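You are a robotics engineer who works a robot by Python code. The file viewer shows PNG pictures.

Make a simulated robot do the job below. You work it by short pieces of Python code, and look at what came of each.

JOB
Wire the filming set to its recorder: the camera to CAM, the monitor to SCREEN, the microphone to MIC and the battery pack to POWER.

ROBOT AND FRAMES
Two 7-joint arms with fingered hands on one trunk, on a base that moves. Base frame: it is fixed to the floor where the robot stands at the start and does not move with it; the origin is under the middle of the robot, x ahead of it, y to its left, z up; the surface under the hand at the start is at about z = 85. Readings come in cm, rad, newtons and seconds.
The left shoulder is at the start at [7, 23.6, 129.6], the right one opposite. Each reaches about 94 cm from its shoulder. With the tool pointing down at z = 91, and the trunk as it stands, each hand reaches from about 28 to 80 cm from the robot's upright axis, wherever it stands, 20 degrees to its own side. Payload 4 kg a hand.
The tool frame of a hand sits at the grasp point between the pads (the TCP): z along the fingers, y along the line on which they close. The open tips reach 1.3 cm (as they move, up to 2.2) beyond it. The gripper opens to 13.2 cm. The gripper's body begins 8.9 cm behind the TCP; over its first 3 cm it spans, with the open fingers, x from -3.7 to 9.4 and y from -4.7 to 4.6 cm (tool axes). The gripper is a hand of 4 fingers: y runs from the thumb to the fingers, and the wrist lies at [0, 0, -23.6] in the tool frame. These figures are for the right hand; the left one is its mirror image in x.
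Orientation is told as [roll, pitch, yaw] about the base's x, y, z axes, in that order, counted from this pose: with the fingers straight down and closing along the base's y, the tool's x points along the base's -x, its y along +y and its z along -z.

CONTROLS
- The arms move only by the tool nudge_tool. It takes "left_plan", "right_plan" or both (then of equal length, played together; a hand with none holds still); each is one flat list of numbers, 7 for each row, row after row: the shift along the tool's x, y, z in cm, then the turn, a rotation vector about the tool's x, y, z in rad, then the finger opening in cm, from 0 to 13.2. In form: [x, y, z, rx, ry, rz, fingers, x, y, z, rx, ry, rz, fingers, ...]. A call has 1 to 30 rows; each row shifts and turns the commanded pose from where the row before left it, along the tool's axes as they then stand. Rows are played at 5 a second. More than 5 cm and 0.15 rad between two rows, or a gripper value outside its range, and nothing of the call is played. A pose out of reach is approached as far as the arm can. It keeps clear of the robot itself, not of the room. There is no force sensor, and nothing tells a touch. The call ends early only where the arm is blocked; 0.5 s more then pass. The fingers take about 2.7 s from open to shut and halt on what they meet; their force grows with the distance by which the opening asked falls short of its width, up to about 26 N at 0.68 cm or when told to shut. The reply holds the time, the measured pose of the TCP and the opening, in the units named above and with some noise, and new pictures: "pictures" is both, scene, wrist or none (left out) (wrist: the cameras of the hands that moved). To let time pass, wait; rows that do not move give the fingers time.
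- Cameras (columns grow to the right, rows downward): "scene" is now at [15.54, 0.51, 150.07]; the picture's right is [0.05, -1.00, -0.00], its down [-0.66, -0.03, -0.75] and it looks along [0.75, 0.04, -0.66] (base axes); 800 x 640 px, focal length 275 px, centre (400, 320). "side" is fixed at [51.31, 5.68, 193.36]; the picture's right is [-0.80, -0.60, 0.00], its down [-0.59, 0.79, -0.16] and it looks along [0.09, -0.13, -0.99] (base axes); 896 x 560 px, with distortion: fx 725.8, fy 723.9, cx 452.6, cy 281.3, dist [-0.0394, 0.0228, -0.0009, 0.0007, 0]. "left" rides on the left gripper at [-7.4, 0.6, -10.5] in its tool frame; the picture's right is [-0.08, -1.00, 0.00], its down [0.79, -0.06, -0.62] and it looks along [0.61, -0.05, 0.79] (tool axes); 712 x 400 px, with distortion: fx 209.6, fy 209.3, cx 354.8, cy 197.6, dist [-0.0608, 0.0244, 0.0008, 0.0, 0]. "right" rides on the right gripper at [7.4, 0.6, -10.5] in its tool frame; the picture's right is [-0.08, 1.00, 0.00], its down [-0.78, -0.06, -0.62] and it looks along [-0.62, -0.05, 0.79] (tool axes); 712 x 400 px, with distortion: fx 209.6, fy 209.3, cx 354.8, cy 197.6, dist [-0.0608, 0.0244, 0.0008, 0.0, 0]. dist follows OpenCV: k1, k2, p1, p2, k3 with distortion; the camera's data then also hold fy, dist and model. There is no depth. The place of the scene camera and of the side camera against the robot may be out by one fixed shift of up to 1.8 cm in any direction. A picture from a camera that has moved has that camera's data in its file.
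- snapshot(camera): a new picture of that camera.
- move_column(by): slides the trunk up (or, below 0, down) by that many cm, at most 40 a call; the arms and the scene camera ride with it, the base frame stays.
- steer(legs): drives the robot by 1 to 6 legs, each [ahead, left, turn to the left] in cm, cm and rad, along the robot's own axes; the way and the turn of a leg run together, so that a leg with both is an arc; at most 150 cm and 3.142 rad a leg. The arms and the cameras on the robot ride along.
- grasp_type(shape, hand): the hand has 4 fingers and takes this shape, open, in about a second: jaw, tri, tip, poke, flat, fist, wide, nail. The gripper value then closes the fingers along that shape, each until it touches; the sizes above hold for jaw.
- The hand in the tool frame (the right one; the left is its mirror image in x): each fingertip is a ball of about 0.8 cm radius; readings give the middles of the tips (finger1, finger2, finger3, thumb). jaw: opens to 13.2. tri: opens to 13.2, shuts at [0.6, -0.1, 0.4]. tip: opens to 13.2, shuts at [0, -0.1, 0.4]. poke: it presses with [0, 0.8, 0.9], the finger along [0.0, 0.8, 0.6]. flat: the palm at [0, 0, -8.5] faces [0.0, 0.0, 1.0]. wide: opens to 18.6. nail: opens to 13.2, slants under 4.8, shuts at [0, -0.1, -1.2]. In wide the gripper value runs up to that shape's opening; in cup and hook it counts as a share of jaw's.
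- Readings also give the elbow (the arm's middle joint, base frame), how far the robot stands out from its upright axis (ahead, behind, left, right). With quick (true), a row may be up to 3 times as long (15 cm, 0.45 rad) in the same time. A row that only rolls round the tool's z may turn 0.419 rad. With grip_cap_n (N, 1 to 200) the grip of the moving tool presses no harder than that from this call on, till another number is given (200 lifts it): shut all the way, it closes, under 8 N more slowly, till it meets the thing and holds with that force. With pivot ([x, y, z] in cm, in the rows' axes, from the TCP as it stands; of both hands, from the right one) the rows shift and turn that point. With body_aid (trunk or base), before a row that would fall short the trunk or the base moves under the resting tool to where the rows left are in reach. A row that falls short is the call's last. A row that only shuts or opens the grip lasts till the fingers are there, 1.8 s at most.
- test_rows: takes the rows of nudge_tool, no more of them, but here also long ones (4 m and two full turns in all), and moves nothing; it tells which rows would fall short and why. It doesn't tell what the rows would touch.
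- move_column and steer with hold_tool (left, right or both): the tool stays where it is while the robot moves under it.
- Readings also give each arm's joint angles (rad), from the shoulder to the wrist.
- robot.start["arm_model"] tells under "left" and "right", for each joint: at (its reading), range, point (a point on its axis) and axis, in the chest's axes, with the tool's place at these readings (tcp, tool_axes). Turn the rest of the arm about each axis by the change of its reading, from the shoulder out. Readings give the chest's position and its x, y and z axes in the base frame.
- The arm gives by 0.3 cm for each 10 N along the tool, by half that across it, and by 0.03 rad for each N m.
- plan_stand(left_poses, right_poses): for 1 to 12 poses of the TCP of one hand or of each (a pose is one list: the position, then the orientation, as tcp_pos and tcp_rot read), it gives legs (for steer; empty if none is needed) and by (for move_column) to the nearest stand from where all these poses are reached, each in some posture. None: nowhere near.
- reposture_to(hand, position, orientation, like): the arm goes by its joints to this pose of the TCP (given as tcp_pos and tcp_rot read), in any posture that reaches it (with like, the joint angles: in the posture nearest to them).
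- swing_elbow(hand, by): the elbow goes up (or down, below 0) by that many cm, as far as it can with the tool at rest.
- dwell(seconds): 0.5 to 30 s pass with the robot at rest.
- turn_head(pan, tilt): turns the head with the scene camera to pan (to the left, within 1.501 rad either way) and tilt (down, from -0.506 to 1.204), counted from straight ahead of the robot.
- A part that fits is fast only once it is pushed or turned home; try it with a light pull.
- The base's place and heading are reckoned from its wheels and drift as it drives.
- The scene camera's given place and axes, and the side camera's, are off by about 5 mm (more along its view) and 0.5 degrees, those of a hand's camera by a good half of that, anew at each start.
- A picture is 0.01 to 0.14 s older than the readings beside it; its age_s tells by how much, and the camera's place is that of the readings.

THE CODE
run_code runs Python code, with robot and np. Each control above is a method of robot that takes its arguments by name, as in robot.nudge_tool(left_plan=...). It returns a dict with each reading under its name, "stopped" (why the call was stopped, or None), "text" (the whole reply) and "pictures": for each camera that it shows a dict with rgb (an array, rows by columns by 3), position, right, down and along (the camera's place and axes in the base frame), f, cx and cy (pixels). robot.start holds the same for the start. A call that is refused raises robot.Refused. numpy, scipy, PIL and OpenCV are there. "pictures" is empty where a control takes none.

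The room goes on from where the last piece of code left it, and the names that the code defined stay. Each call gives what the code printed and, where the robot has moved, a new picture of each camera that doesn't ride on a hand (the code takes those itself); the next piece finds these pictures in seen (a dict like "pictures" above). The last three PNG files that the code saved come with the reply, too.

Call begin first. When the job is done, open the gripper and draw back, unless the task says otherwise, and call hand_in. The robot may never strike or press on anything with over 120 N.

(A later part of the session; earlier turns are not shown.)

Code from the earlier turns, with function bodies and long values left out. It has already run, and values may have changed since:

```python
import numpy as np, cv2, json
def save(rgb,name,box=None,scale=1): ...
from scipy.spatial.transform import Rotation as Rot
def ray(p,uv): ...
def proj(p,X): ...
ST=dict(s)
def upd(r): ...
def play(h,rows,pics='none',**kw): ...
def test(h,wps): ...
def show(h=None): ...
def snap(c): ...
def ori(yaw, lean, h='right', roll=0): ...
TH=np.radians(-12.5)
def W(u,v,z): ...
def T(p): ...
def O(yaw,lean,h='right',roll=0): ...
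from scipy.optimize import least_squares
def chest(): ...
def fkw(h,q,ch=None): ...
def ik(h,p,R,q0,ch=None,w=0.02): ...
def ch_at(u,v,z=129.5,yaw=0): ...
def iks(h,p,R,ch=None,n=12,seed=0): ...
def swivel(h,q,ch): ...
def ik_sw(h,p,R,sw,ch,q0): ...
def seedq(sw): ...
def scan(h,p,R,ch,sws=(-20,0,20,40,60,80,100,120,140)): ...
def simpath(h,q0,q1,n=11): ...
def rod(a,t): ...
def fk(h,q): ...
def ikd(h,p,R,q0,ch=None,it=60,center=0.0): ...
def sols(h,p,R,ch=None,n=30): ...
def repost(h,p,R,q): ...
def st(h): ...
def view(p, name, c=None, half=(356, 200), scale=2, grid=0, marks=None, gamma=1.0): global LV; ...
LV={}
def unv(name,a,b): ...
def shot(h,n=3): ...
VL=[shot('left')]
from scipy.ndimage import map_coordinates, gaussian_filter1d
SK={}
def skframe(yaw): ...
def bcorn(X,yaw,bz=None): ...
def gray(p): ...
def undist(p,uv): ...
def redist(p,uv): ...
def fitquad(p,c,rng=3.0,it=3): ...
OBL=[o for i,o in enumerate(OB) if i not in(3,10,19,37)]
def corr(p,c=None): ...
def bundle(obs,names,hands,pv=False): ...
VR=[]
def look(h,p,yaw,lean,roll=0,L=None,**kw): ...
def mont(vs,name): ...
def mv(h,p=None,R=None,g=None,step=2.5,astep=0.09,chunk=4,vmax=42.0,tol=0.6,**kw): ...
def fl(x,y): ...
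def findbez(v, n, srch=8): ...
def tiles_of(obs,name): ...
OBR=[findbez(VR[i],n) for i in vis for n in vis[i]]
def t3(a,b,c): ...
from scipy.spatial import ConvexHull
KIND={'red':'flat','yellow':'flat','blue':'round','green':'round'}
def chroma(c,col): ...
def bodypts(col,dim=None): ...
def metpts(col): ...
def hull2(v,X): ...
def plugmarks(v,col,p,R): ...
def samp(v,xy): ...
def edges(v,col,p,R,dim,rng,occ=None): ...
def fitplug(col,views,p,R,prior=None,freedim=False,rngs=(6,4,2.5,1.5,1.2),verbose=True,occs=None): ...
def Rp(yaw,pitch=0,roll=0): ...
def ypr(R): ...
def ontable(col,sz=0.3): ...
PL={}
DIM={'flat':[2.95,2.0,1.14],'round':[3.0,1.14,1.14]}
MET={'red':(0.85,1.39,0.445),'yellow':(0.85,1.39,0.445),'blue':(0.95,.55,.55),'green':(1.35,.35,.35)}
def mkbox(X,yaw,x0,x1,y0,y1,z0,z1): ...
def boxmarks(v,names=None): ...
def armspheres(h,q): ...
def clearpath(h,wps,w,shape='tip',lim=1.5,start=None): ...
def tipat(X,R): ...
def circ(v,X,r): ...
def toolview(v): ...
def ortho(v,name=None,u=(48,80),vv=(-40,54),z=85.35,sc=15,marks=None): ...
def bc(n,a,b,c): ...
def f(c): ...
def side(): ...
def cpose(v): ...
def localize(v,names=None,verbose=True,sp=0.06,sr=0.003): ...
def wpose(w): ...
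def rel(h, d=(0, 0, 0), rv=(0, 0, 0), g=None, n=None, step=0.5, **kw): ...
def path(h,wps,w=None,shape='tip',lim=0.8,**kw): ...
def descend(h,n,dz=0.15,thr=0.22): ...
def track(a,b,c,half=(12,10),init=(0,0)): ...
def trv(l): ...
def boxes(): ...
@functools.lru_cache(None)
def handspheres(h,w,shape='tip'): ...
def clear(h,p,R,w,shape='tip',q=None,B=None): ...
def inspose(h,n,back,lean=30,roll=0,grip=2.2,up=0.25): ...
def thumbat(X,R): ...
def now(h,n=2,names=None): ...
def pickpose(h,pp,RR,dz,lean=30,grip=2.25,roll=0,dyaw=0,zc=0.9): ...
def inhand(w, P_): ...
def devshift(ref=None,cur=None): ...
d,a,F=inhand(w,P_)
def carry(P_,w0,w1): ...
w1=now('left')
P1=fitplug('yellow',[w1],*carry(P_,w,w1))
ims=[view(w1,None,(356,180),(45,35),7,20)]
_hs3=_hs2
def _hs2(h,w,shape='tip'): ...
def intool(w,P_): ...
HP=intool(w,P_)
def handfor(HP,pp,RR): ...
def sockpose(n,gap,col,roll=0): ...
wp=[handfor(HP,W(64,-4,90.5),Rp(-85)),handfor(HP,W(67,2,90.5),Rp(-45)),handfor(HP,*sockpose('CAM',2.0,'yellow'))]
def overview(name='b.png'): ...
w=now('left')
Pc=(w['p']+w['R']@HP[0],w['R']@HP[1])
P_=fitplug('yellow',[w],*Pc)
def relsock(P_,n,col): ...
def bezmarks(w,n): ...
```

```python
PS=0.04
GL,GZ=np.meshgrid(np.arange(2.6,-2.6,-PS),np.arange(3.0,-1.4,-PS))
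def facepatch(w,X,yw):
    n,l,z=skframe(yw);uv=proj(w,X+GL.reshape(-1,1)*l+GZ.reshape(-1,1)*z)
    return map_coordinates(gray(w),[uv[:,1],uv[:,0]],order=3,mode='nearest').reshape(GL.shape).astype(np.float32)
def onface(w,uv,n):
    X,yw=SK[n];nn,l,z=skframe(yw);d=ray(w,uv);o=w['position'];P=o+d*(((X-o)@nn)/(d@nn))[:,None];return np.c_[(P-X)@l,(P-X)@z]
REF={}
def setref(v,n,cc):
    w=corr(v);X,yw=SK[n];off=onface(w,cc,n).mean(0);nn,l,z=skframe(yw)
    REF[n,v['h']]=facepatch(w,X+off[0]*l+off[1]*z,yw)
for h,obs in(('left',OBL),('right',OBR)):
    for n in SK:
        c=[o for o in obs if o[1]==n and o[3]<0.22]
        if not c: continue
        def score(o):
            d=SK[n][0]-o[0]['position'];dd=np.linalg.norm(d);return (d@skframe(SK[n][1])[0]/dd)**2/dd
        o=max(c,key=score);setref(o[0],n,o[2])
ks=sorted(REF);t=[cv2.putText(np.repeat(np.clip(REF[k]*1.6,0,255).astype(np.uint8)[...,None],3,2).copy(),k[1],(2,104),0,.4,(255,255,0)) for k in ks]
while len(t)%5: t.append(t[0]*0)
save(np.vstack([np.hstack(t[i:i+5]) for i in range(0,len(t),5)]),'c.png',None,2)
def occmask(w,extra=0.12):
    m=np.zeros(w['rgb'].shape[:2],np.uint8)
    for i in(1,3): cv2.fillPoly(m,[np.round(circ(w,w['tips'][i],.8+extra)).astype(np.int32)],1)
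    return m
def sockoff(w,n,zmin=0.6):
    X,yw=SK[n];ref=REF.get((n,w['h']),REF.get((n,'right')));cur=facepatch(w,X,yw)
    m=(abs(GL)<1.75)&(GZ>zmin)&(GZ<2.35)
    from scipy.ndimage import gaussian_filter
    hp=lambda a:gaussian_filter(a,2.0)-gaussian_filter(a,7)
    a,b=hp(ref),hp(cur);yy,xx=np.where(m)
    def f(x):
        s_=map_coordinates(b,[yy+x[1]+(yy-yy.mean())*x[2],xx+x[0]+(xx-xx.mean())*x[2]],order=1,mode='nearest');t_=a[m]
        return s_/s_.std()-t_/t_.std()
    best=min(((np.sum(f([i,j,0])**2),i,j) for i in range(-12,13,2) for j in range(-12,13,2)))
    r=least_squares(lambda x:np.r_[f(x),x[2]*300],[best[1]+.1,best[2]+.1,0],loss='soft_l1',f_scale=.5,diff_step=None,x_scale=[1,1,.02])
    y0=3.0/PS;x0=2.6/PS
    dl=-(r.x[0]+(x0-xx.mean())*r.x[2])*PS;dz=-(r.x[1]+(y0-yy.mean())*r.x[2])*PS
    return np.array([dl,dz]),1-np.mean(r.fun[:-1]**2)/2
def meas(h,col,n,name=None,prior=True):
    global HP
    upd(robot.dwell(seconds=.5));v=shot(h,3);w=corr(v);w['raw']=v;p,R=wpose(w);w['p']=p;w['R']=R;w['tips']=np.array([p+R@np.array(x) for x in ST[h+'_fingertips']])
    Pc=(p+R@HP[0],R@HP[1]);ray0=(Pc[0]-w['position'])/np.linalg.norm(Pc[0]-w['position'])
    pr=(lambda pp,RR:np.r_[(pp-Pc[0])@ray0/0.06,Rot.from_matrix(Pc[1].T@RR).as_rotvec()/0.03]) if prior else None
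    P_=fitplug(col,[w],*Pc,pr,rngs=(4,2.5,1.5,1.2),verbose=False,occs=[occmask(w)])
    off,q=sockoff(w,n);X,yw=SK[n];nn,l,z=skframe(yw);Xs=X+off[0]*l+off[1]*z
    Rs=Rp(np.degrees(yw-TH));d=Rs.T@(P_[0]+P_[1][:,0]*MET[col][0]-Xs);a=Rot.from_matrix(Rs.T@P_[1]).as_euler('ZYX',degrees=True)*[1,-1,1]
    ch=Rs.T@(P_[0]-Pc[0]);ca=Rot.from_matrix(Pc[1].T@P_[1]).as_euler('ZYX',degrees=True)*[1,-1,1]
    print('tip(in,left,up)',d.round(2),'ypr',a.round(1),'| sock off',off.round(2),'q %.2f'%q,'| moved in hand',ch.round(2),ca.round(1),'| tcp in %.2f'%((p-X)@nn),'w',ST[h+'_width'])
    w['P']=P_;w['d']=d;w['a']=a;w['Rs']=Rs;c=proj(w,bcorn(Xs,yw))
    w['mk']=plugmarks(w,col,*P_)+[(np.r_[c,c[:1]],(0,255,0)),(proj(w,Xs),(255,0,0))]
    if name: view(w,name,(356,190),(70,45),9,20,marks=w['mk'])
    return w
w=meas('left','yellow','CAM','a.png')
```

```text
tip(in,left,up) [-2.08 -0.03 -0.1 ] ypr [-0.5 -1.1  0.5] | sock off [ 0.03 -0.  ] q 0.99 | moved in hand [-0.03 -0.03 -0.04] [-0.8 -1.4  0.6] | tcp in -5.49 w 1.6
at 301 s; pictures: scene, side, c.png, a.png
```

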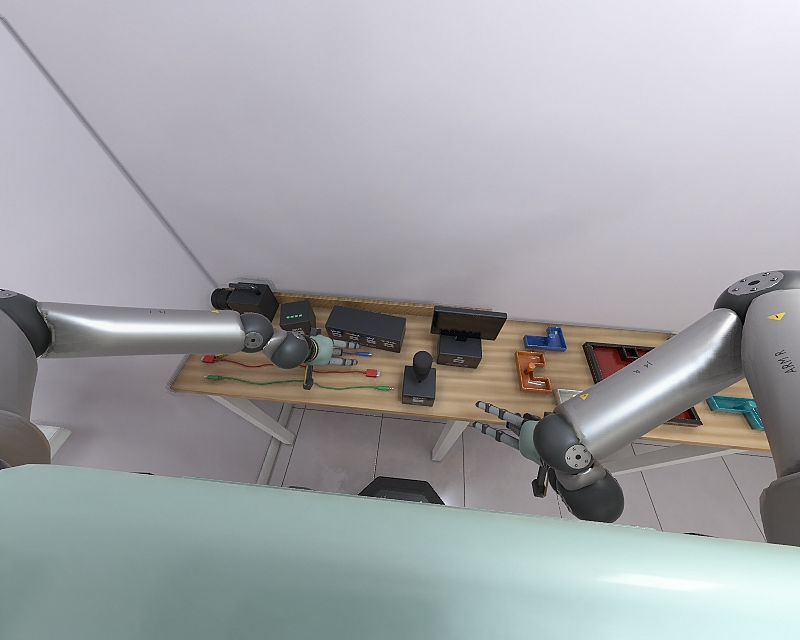

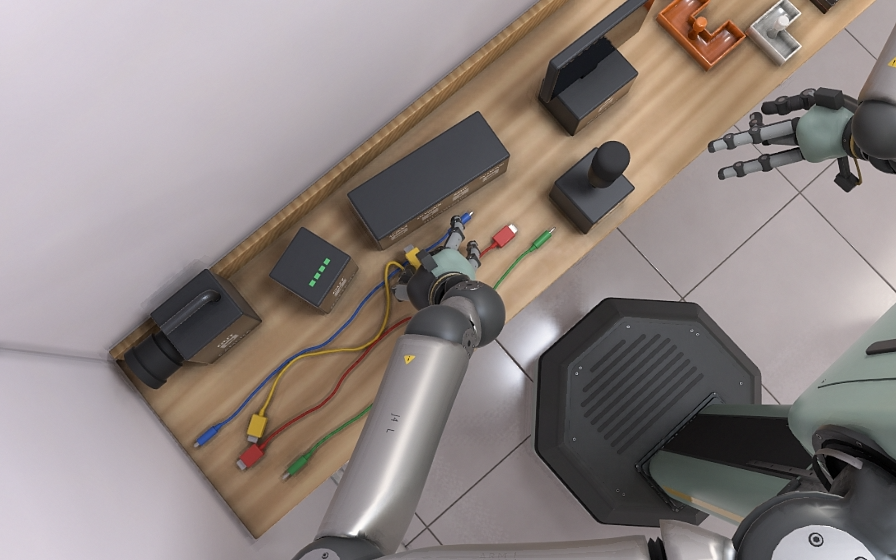

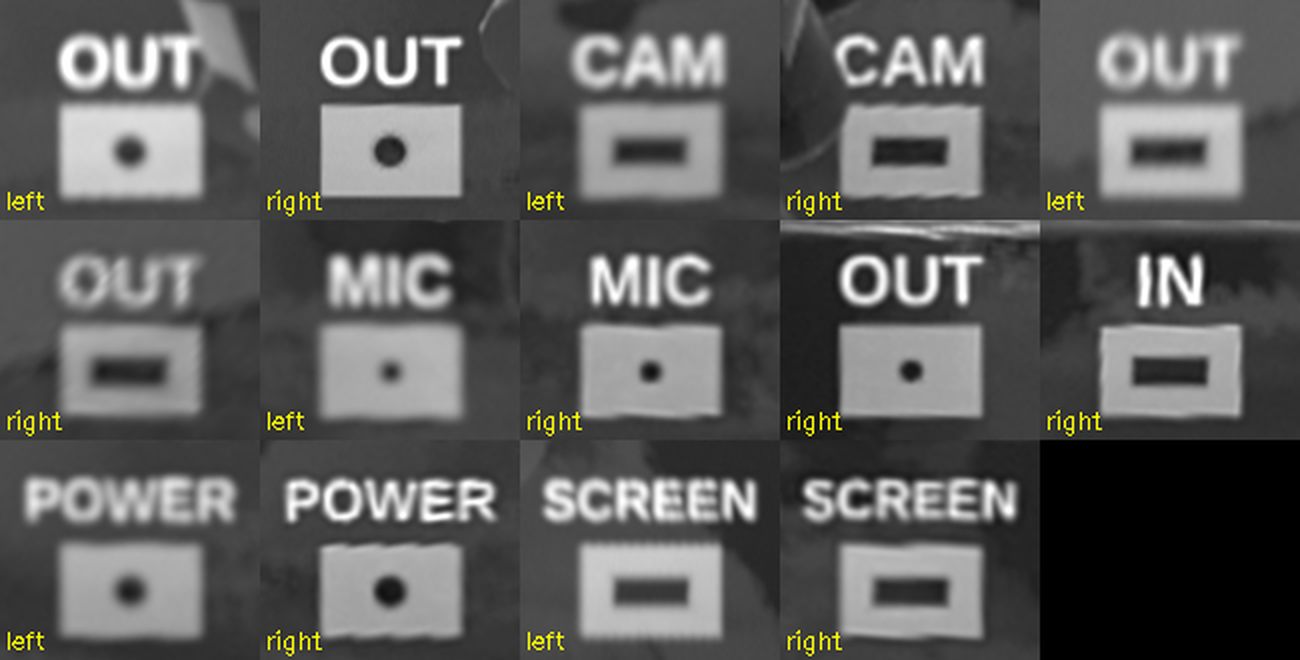

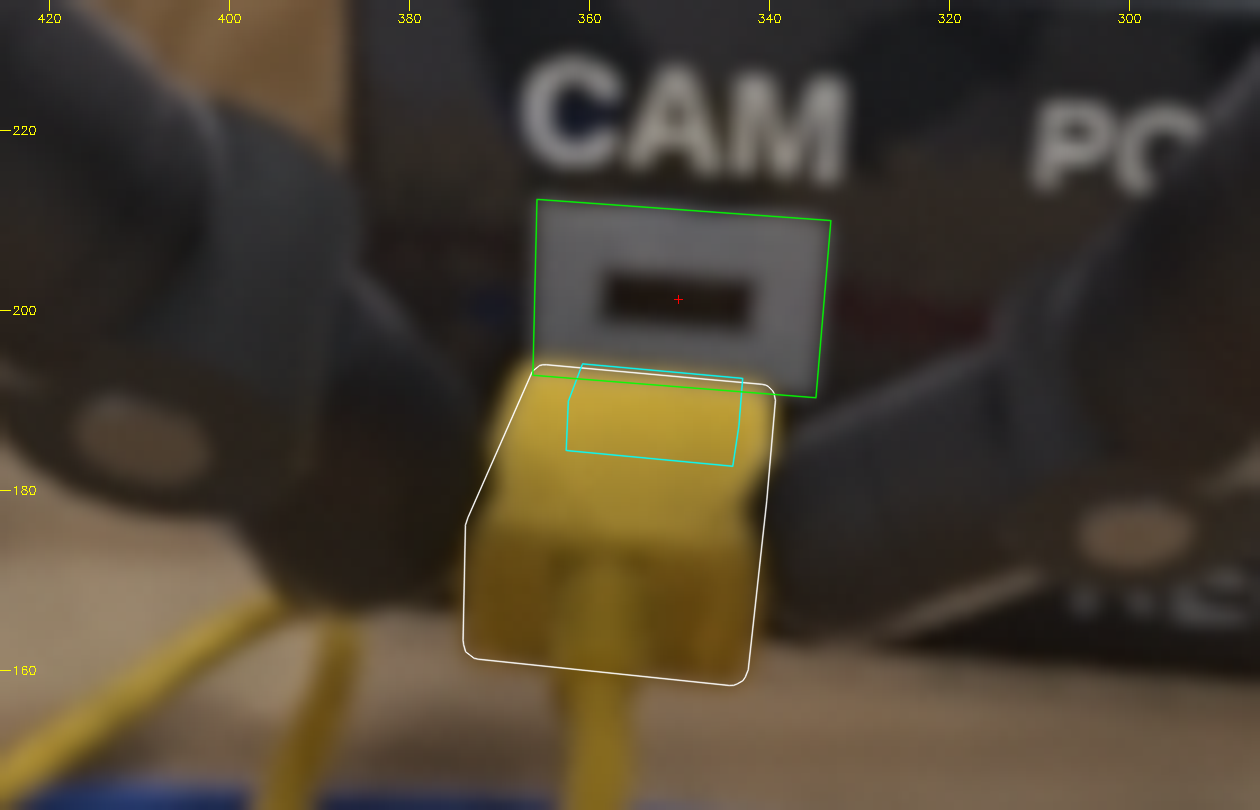

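```python
GAM=2.2
def edges(v,col,p,R,dim,rng,occ=None):
    B=bodypts(col,dim);uv=proj(v,B@R.T+p);h=ConvexHull(uv).vertices;h=np.r_[h,h[0]]
    seg=np.linalg.norm(np.diff(uv[h],axis=0),axis=1);cs=np.r_[0,np.cumsum(seg)];S=np.arange(0.5,cs[-1],1.0)
    k=np.searchsorted(cs,S)-1;t=(S-cs[k])/seg[k];i0,i1=h[k],h[k+1]
    x=uv[i0]*(1-t[:,None])+uv[i1]*t[:,None];d=(uv[i1]-uv[i0])/seg[k][:,None];n=np.c_[d[:,1],-d[:,0]]
    n*=np.sign(np.sum(n*(x-uv.mean(0)),1))[:,None]
    ss=np.arange(-rng-5,rng+5.01,.25);prof=samp(v,x[:,None]+ss[None,:,None]*n[:,None]);ch=chroma(prof,col);lin=(prof/255)**GAM;out=[]
    H,Wd=v['rgb'].shape[:2];K=11 if v['h']=='left' else 8
    for j in range(len(x)):
        if not(3<x[j,0]<Wd-4 and 3<x[j,1]<H-4): continue
        if occ is not None and occ[int(round(x[j,1])),int(round(x[j,0]))]: continue
        c=np.where((ch[j,:-1]>0)&(ch[j,1:]<=0))[0];c=c[(c>=14)&(c<len(ss)-14)]
        if not len(c): continue
        c=c[np.argmin(abs(ss[c]))]
        if ch[j,c-8]<=0 or ch[j,c+9]>0: continue
        ok=True
        for it in range(2):
            if c-K<0 or c+K+1>=len(ss): ok=False;break
            ci,co=lin[j,c-K],lin[j,c+K+1];w=(lin[j,c-K:c+K+2]-co)@(ci-co)/max(np.sum((ci-co)**2),1e-9)
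            m=np.where((w[:-1]>.5)&(w[1:]<=.5))[0]
            if not len(m): ok=False;break
            m=m[np.argmin(abs(m-K))];s_=ss[c-K+m]+.25*(w[m]-.5)/(w[m]-w[m+1]);c=c-K+m
        if ok and abs(s_)<rng+.5: out.append((i0[j],i1[j],t[j],*(x[j]+s_*n[j]),*n[j]))
    return np.array(out).reshape(-1,7)
def fitplug(col,views,p,R,prior=None,freedim=False,rngs=(6,4,2.5,2,2),verbose=True,occs=None):
    dim=np.array(DIM[KIND[col]],float);p=np.array(p,float);R=R.copy()
    for rng in rngs:
        E=[edges(v,col,p,R,dim,rng,occs[i] if occs else None) for i,v in enumerate(views)]
        def f(x):
            RR=R@cv2.Rodrigues(x[3:6])[0];pp=p+x[:3];B=bodypts(col,dim+(x[7:10] if freedim else 0));r=[np.zeros(0)]
            for v,e in zip(views,E):
                if not len(e): continue
                X=B[e[:,0].astype(int)]*(1-e[:,2:3])+B[e[:,1].astype(int)]*e[:,2:3]
                r.append((np.sum((proj(v,X@RR.T+pp)-e[:,3:5])*e[:,5:7],1)+x[6])/(0.3*max(rng,2)))
            r=np.concatenate(r);r=np.sign(r)*np.sqrt(np.log1p(r*r))
            return np.r_[r,x[:3]*.3,x[3:6]*2,x[6]/0.05,x[7:]*2,(prior(pp,RR) if prior else [])]
        r=least_squares(f,np.zeros(10 if freedim else 7));x=r.x
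        p=p+x[:3];R=R@cv2.Rodrigues(x[3:6])[0]
        if freedim: dim=dim+x[7:10]
    global LASTE
    LASTE=E;N=sum(len(e) for e in E);sdv=np.sqrt(np.diag(np.linalg.inv(r.jac.T@r.jac)))
    if verbose: print(col,'n',[len(e) for e in E],'rms px %.2f bias %.2f'%(r.fun[:N].std()*.6,x[6]),'sd',sdv[:3].round(3),np.degrees(sdv[3:6]).round(1),dim if freedim else '')
    return p,R
for GAM in(1.0,2.2):
    for col,P0_ in[('red',PL['red']),('green',PL['green']),('blue',PL['blue'])]:
        vs=[localize(VR[i],verbose=False) for i in((6,7,8,9,10,11) if col!='green' else (6,7,8,9))]
        pp,RR=fitplug(col,vs,*P0_,ontable(col),True);print('  ',T(pp),ypr(RR))
        vs=[localize(VL[i],verbose=False) for i in ((0,1,2,3,4,5,7) if col!='green' else (0,3,4))]
        p2,R2=fitplug(col,vs,pp,RR,ontable(col),True);print('  L',T(p2),ypr(R2))
```

```text
red n [87, 133, 140, 120, 151, 157] rms px 0.22 bias 0.02 sd [0.008 0.008 0.01 ] [0.2 0.2 0.2] [2.931 2.006 1.136]
   [61.96  -6.34  85.582] [-89.108  -0.25   -0.139]
red n [133, 158, 99, 107, 95, 164, 123] rms px 0.30 bias 0.07 sd [0.007 0.01  0.01 ] [0.2 0.2 0.2] [2.938 1.98  1.155]
  L [61.995 -6.354 85.541] [-89.406   0.003  -0.073]
green n [86, 138, 137, 95] rms px 0.28 bias 0.02 sd [0.004 0.011 0.011] [0.2 0.2 0.1] [3.025 1.141 1.14 ]
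   [ 57.913 -10.447  85.588] [-88.056   0.002   0.029]
green n [108, 93, 96] rms px 0.34 bias 0.03 sd [0.008 0.025 0.024] [0.2 0.2 0.2] [3.059 1.159 1.14 ]
  L [ 57.97  -10.52   85.488] [-87.878  -0.015  -0.02 ]
blue n [57, 81, 84, 83, 87, 82] rms px 0.37 bias 0.02 sd [0.025 0.013 0.019] [0.2 0.2 0.5] [2.966 1.142 1.14 ]
   [67.839 -3.113 85.604] [-89.383   0.071  -0.016]
blue n [80, 92, 90, 77, 65, 90, 58] rms px 0.42 bias 0.01 sd [0.025 0.017 0.019] [0.2 0.2 0.5] [2.864 1.272 1.14 ]
  L [67.792 -3.066 85.589] [-88.335  -0.111   0.01 ]
red n [88, 134, 140, 121, 152, 157] rms px 0.26 bias 0.03 sd [0.008 0.008 0.011] [0.2 0.2 0.2] [2.941 2.036 1.147]
   [61.967 -6.356 85.575] [-89.162  -0.165  -0.085]
red n [136, 164, 102, 113, 96, 171, 124] rms px 0.37 bias 0.10 sd [0.007 0.011 0.01 ] [0.2 0.2 0.2] [2.943 2.021 1.18 ]
  L [61.995 -6.357 85.535] [-89.403   0.124   0.044]
green n [87, 139, 138, 95] rms px 0.30 bias 0.04 sd [0.004 0.01  0.011] [0.2 0.2 0.1] [3.033 1.154 1.14 ]
   [ 57.913 -10.44   85.6  ] [-88.115   0.024   0.03 ]
green n [105, 95, 96] rms px 0.34 bias 0.04 sd [0.008 0.025 0.025] [0.2 0.2 0.2] [3.048 1.197 1.14 ]
  L [ 57.979 -10.518  85.478] [-87.812  -0.018  -0.022]
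blue n [38, 70, 81, 78, 80, 76] rms px 0.31 bias -0.01 sd [0.024 0.014 0.019] [0.2 0.2 0.4] [2.95  0.956 1.14 ]
   [67.794 -3.1   85.7  ] [-90.024   0.016  -0.007]
blue n [68, 75, 66, 55, 51, 79, 52] rms px 0.34 bias 0.01 sd [0.027 0.018 0.02 ] [0.2 0.2 0.5] [2.793 1.303 1.14 ]
  L [67.556 -3.015 85.655] [-90.79   -0.044  -0.002]
at 301 s; pictures: none, as the robot has not moved
```

```python
DIM={'flat':[2.94,2.0,1.14],'round':[3.0,1.14,1.14]};ZT=85.0
PL['red']=(W(61.96,-6.34,85.57),Rp(-89.2));PL['green']=(W(57.92,-10.45,85.57),Rp(-88));PL['blue']=(W(67.83,-3.1,85.57),Rp(-89.3))
ims=[]
for GAM in(1.0,2.2):
    w=meas('left','yellow','CAM')
    im=view(w,None,(356,182),(30,32),11,20,marks=w['mk'])
    for e in LASTE[0]:
        x0,y0,sc_,_,sh=LV[None];cv2.circle(im,(int(round(sh[1]-1-((e[3]-x0+.5)*sc_-.5))),int(round(sh[0]-1-((e[4]-y0+.5)*sc_-.5)))),2,(255,0,255),-1)
    ims.append(im)
GAM=1.0
save(np.hstack(ims),'a.png')
```

```text
tip(in,left,up) [-2.11  0.06 -0.07] ypr [ 1.2 -0.8  1.7] | sock off [ 0.03 -0.01] q 0.99 | moved in hand [-0.06  0.02 -0.01] [ 0.8 -1.1  1.8] | tcp in -5.49 w 1.6
tip(in,left,up) [-2.11  0.06 -0.1 ] ypr [ 1.  -1.   1.5] | sock off [ 0.03 -0.01] q 0.99 | moved in hand [-0.06  0.03 -0.04] [ 0.6 -1.3  1.6] | tcp in -5.49 w 1.6
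at 302 s; pictures: scene, side, a.png
```

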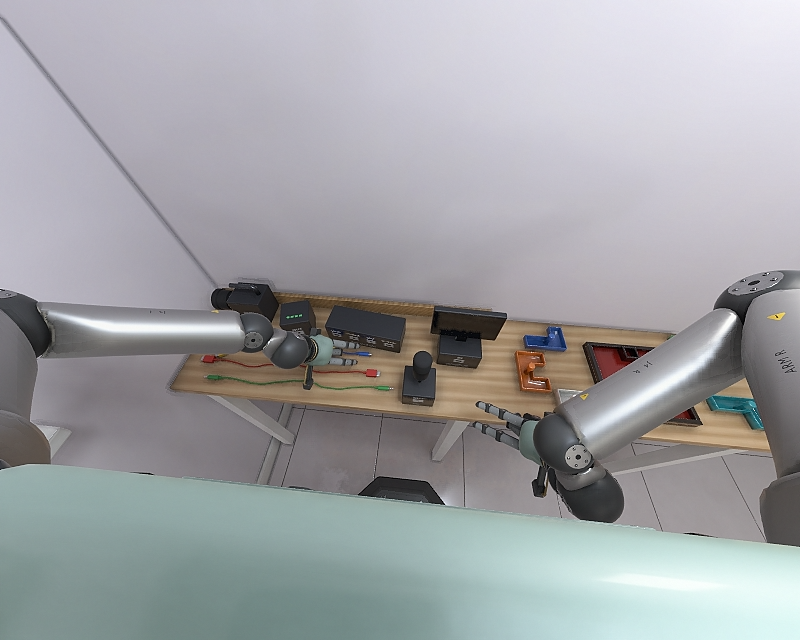

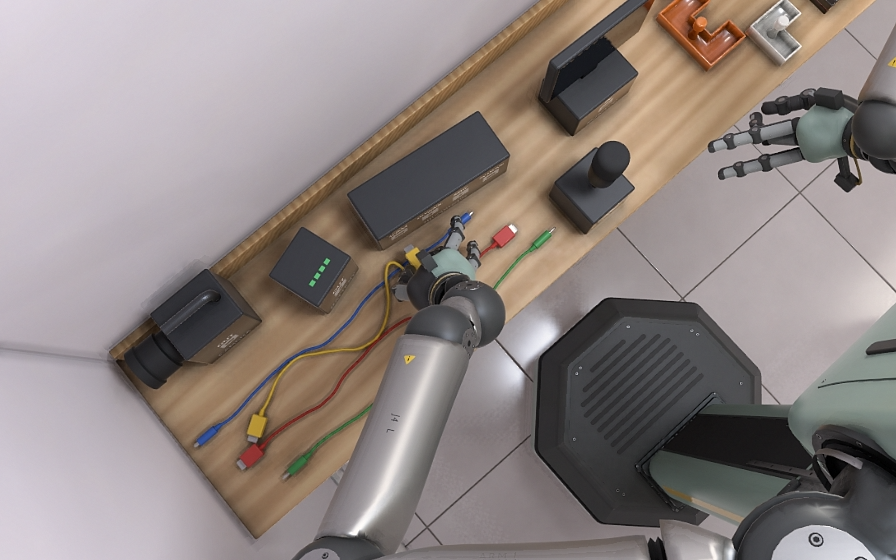

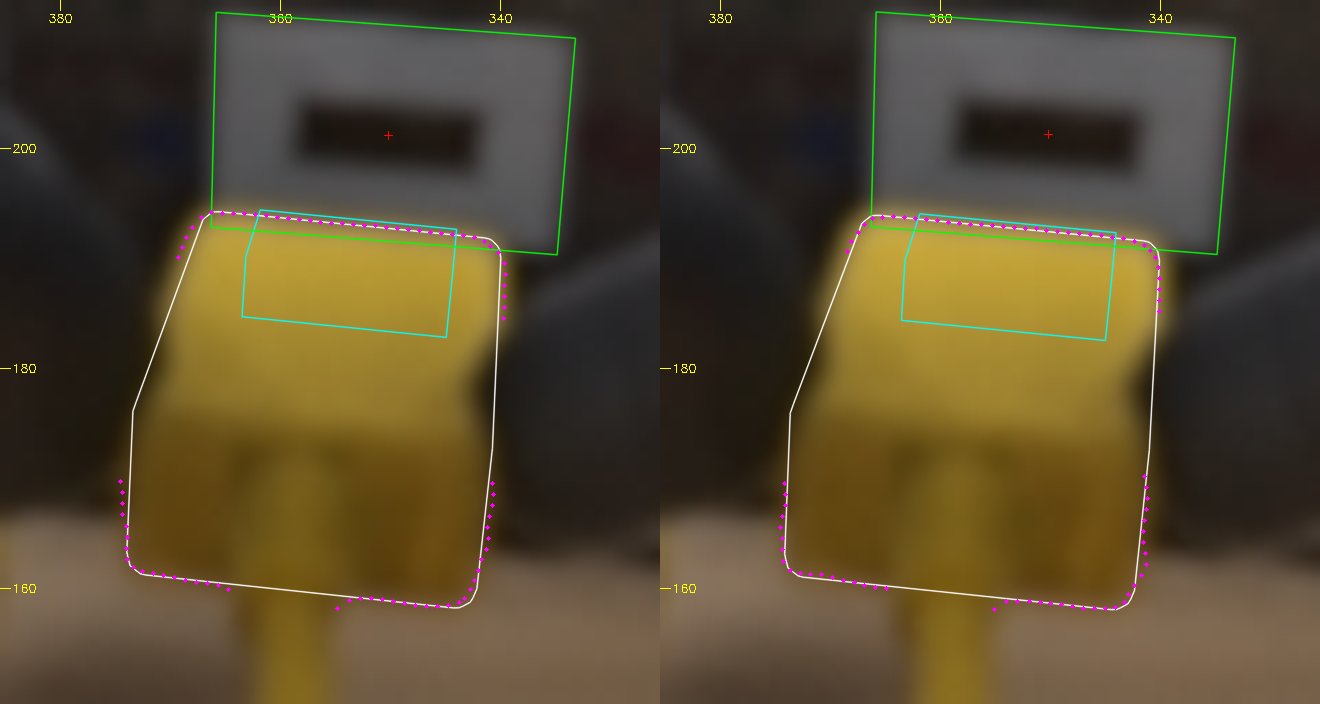

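```python
def servo(h,col,w,tin,rot=True,off=(0,0),step=0.3,roll=None):
    Rs=w['Rs'];P_=w['P'];tip=P_[0]+P_[1][:,0]*MET[col][0]
    if not rot: Q=np.eye(3)
    elif KIND[col]=='flat': Q=Rs@P_[1].T
    else:
        ax=np.cross(P_[1][:,0],Rs[:,0]);Q=Rot.from_rotvec(ax).as_matrix()
    dt=Rs@(np.array([tin,off[0],off[1]])-w['d'])
    dp=dt+(Q-np.eye(3))@(w['p']-tip)
    return rel(h,dp,Rot.from_matrix(Q).as_rotvec(),step=step)
HP=intool(w,w['P'])
servo('left','yellow',w,-0.9);w=meas('left','yellow','CAM')
servo('left','yellow',w,-0.35,rot=False);w=meas('left','yellow','CAM','a.png')
```

```text
tip(in,left,up) [-0.99  0.02  0.02] ypr [ 0.5  1.1 -0.3] | sock off [ 0.16 -0.01] q 0.98 | moved in hand [-0.07  0.    0.07] [ 0.7  1.1 -0.4] | tcp in -4.32 w 1.6
tip(in,left,up) [-0.31 -0.09 -0.02] ypr [-0.2  2.  -0.6] | sock off [0.03 0.01] q 0.98 | moved in hand [-0.07  0.01  0.08] [ 0.   2.  -0.6] | tcp in -3.64 w 1.68
at 305 s; pictures: scene, side, a.png
```

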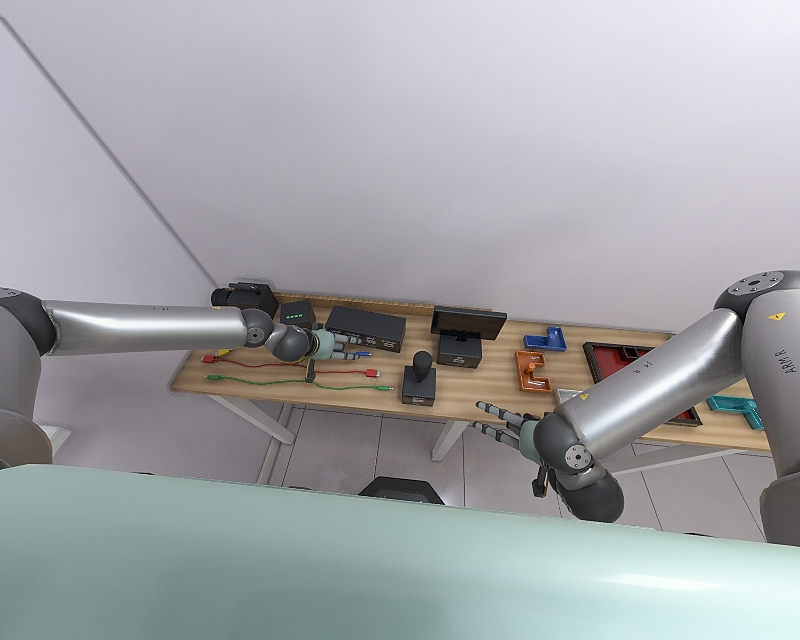

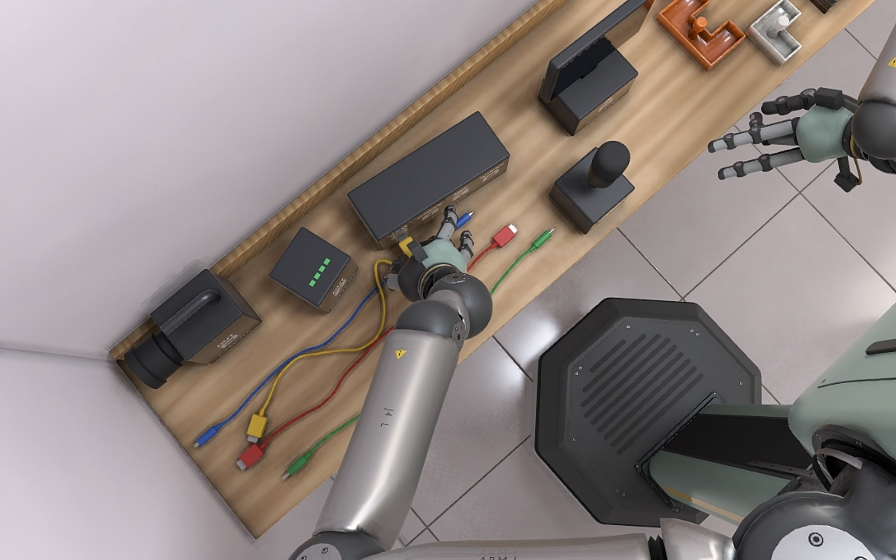

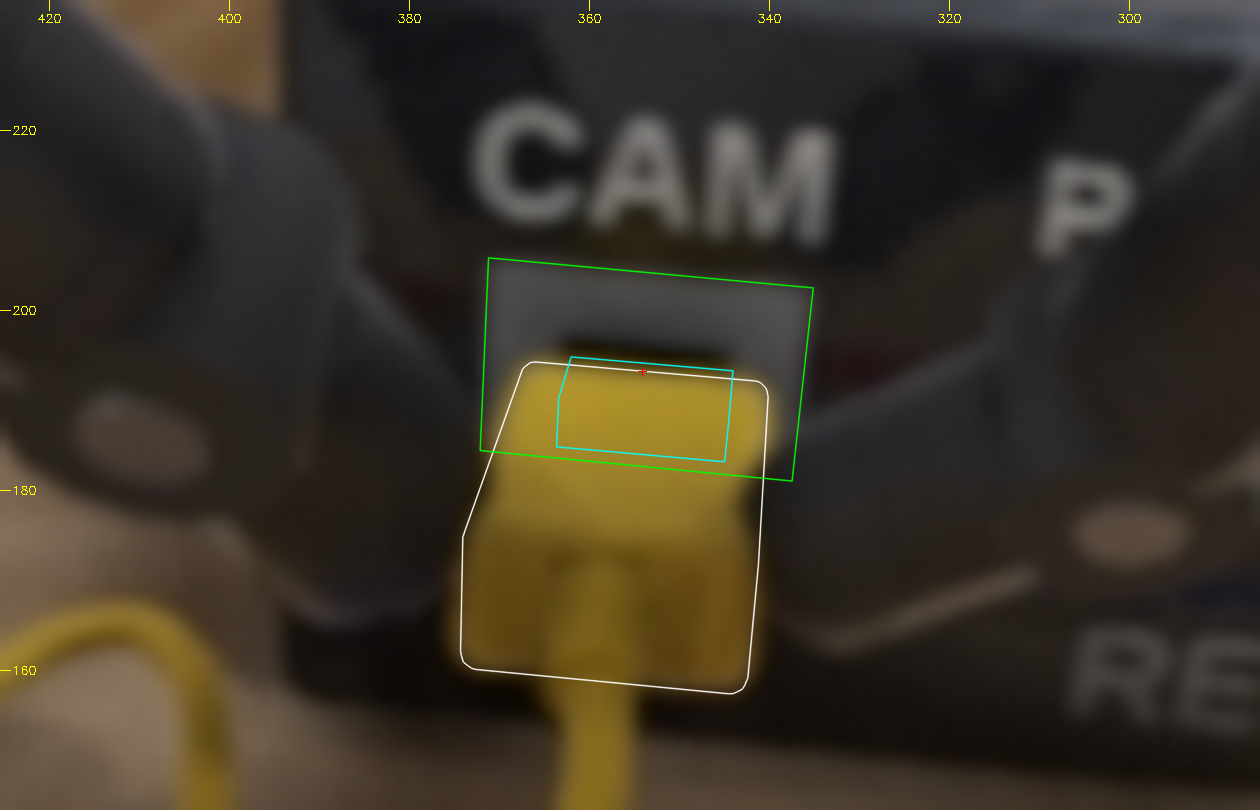

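```python
GAM=1.8
servo('left','yellow',w,-0.15,rot=False);w=meas('left','yellow','CAM')
ims=[]
for i in range(3):
    if i==0: servo('left','yellow',w,w['d'][0]+0.25,rot=False)
    else: rel('left',w['Rs'][:,0]*0.25)
    w=meas('left','yellow','CAM');ims.append(view(w,None,(356,190),(32,36),7,20,marks=w['mk']))
save(np.hstack(ims),'a.png');devshift()
```

```text
tip(in,left,up) [ 0.01  0.01 -0.1 ] ypr [-0.1  0.7 -0.4] | sock off [-0.03 -0.05] q 0.98 | moved in hand [-0.05  0.02  0.03] [ 0.   0.8 -0.4] | tcp in -3.34 w 1.68
tip(in,left,up) [ 0.    0.07 -0.01] ypr [-0.3 -0.8 -0.7] | sock off [-0.05 -0.01] q 0.97 | moved in hand [-0.08  0.01 -0.04] [-0.  -0.7 -0.7] | tcp in -3.32 w 1.7
tip(in,left,up) [ 0.2   0.04 -0.03] ypr [ 0.2  0.  -0.7] | sock off [-0.  0.] q 0.97 | moved in hand [-0.07  0.04  0.01] [ 0.4  0.1 -0.7] | tcp in -3.13 w 1.73
tip(in,left,up) [ 0.32  0.04 -0.06] ypr [ 0.2  0.1 -0.6] | sock off [-0.01  0.01] q 0.96 | moved in hand [-0.08  0.06  0.01] [ 0.5  0.3 -0.6] | tcp in -3.00 w 1.74
{'recL': [-0.0, 0.0], 'recR': [-0.01, -0.0], 'bat': [-0.0, -0.0], 'batF': [-0.01, 0.0], 'cam': [0.0, -0.0], 'mon': [0.0, 0.0], 'monL': [-0.0, 0.0], 'mic': [-0.0, 0.0], 'micF': [0.02, 0.02]}
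at 309 s; pictures: scene, side, a.png
```

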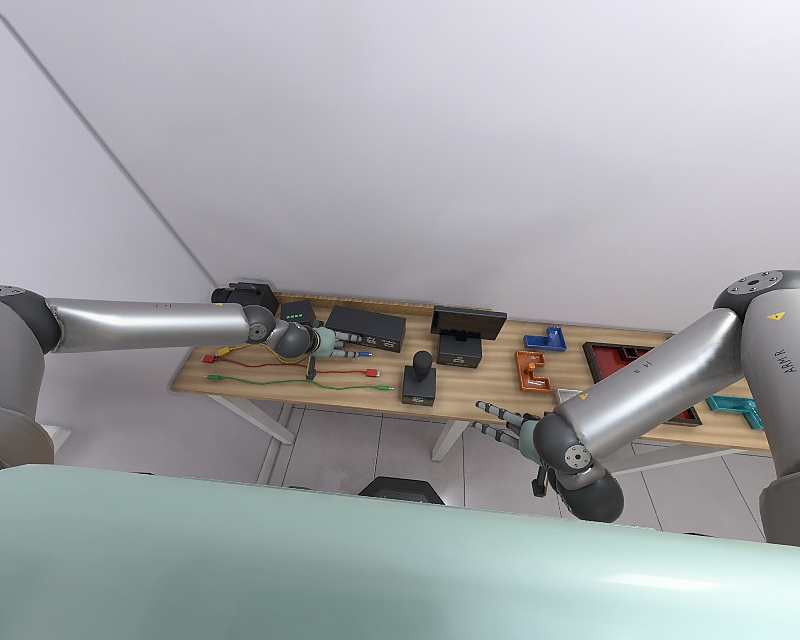

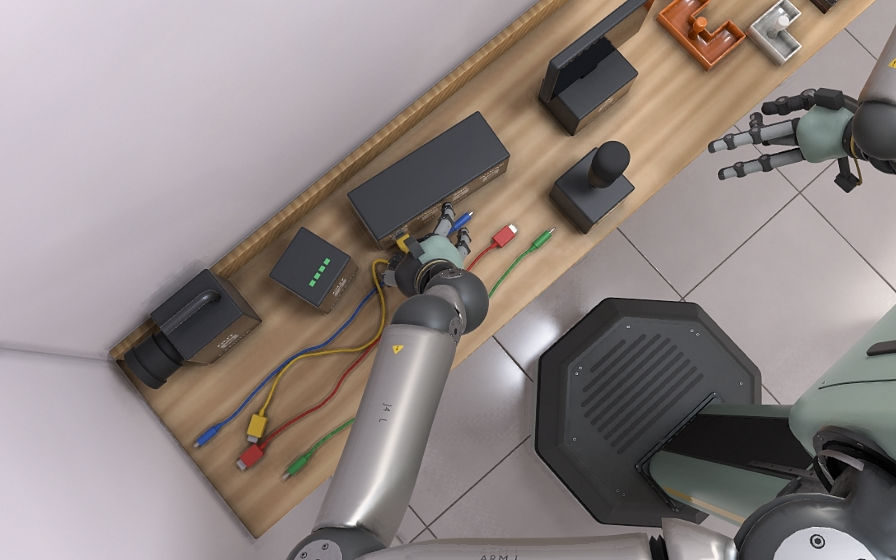

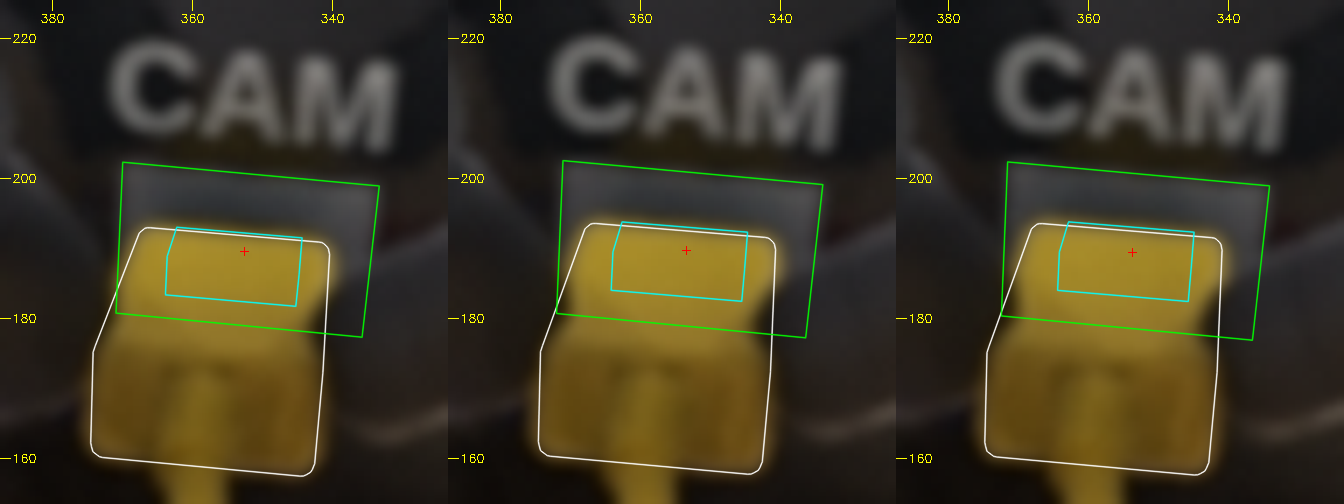

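```python
print(ST['left_fingertips']);X,yw=SK['CAM'];nn,l,z=skframe(yw)
print([((t-X)@nn).round(2) for t in w['tips']],T(w['tips']))
view(w,'a.png',(280,190),(130,80),5,20,gamma=0.7)
view(side(),'b.png',(430,235),(70,50),9)
```

```text
[[-2.27, 7.8, 0.38], [-0.02, 1.41, 0.51], [2.33, 7.68, 0.35], [0.0, -1.81, 0.25]]
[np.float64(-4.67), np.float64(-2.74), np.float64(-0.74), np.float64(-2.9)] [[66.031 -0.429 88.602]
 [68.78   5.702 89.474]
 [69.958 -0.716 90.984]
 [69.049  8.918 89.621]]
at 309 s; pictures: a.png, b.png
```

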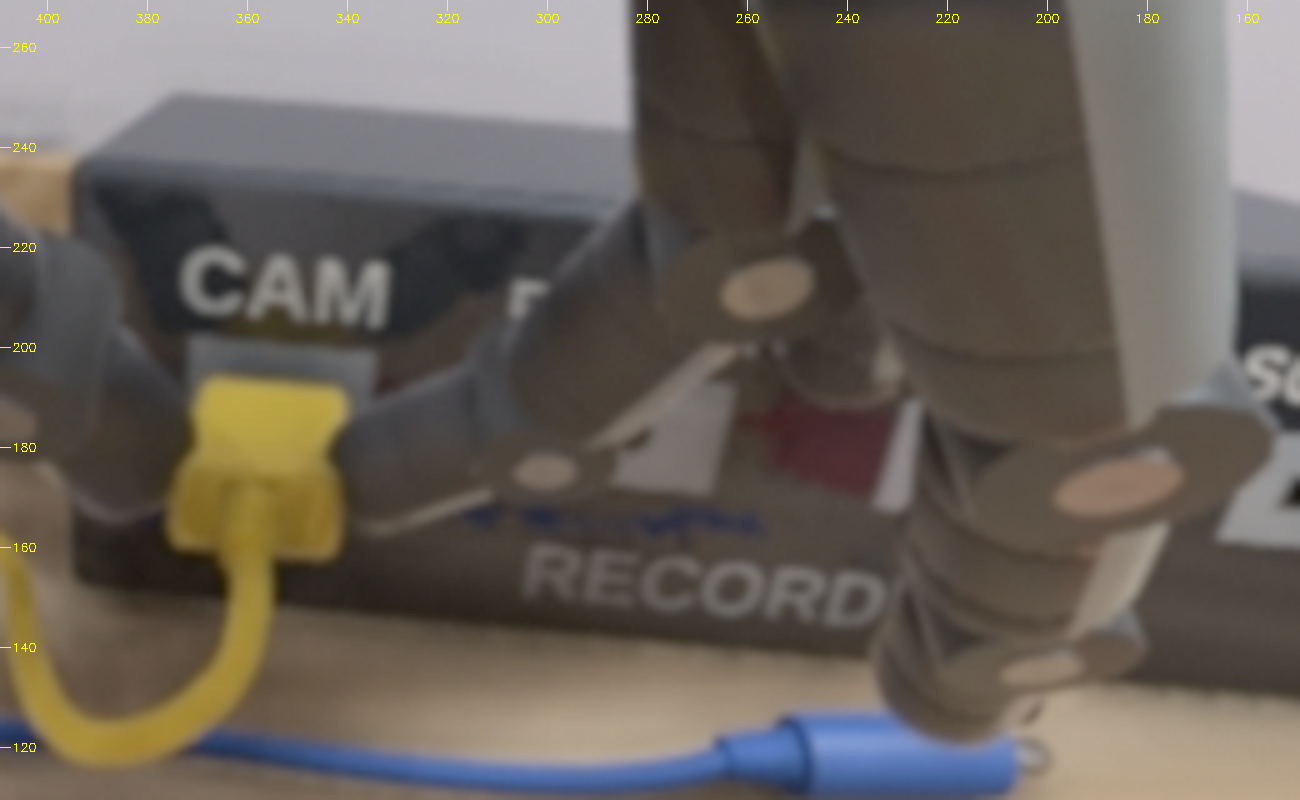

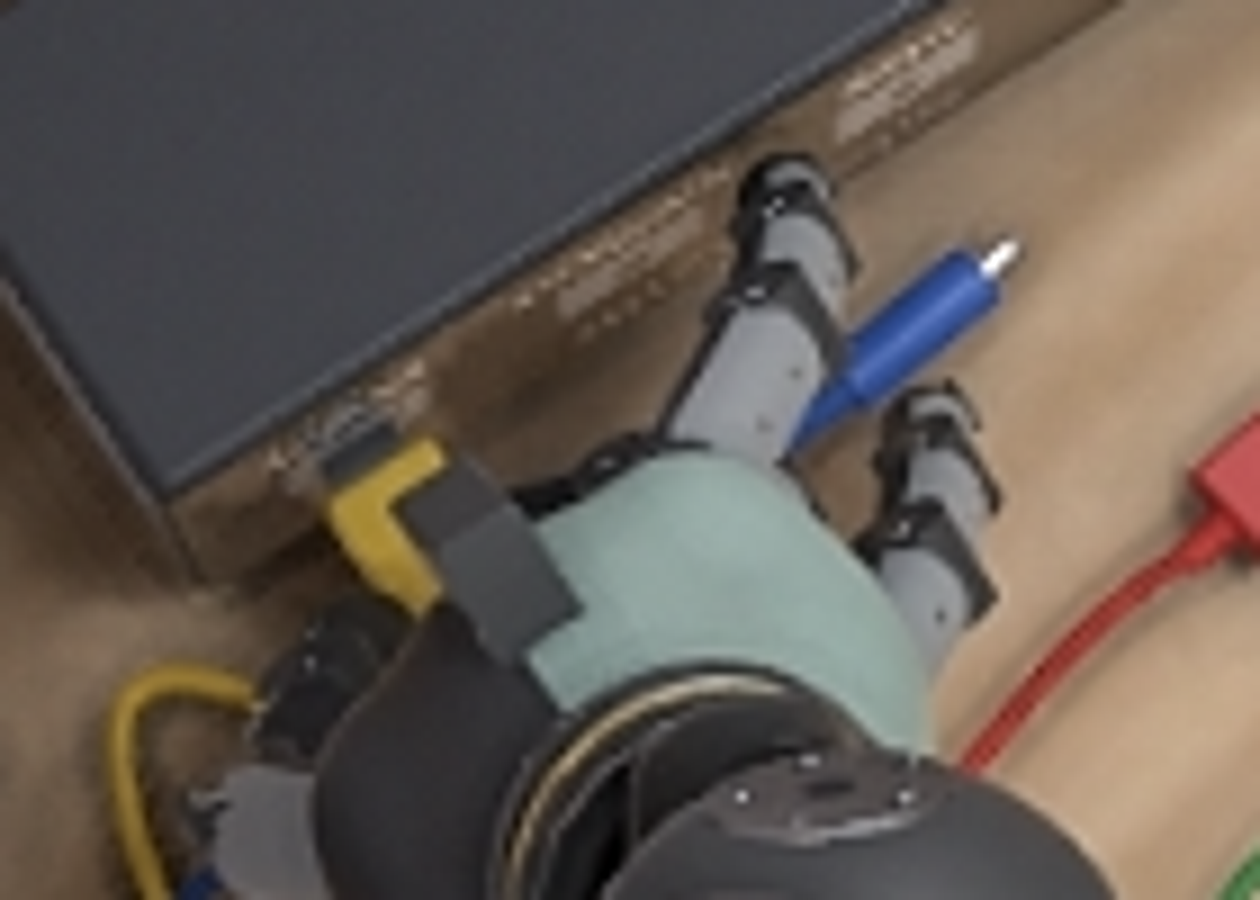

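```python
rel('left',-w['Rs'][:,0]*0.2,grip_cap_n=4.5);upd(robot.dwell(seconds=2));print(ST['left_fingertips'])
w=meas('left','yellow','CAM');print('f3 gap',((w['tips'][2]-X)@nn).round(2))
ims=[view(w,None,(356,190),(32,36),7,20,marks=w['mk'])]
for i in range(2):
    rel('left',w['Rs'][:,0]*0.25)
    w=meas('left','yellow','CAM');ims.append(view(w,None,(356,190),(32,36),7,20,marks=w['mk']));print('f3 gap',((w['tips'][2]-X)@nn).round(2),ST['left_fingertips'])
save(np.hstack(ims),'a.png');view(side(),'b.png',(420,235),(50,35),11);devshift()
```

```text
[[-2.22, 8.37, 0.05], [-0.12, 1.61, 0.53], [2.31, 8.26, 0.13], [0.02, -1.93, 0.28]]
tip(in,left,up) [ 0.25  0.04 -0.04] ypr [-0.3  0.5 -0.8] | sock off [ 0.01 -0.07] q 0.96 | moved in hand [-0.09  0.03  0.01] [-0.1  0.6 -0.9] | tcp in -3.07 w 1.75
f3 gap -0.91
tip(in,left,up) [ 0.28  0.06 -0.04] ypr [-0.5  0.3 -0.8] | sock off [-0.05 -0.07] q 0.97 | moved in hand [-0.09  0.01  0.  ] [-0.2  0.6 -0.8] | tcp in -3.03 w 1.81
f3 gap -0.89 [[-2.28, 8.51, 0.12], [-0.12, 1.61, 0.53], [2.31, 8.26, 0.13], [0.02, -1.93, 0.28]]
tip(in,left,up) [ 0.64  0.05 -0.14] ypr [-1.5 -0.2 -0.7] | sock off [0.06 0.09] q 0.95 | moved in hand [-0.1   0.03 -0.18] [-1.2  0.  -0.8] | tcp in -2.66 w 1.5
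f3 gap -0.56 [[-2.33, 8.58, 0.02], [-0.04, 1.4, 0.52], [2.34, 8.37, -0.02], [-0.05, -1.79, 0.22]]
{'recL': [-0.0, -0.0], 'recR': [-0.01, -0.0], 'bat': [-0.0, -0.0], 'batF': [-0.01, 0.0], 'cam': [-0.0, -0.0], 'mon': [0.0, -0.0], 'monL': [-0.0, 0.01], 'mic': [-0.0, 0.0], 'micF': [0.02, 0.02]}
at 315 s; pictures: scene, side, a.png, b.png
```

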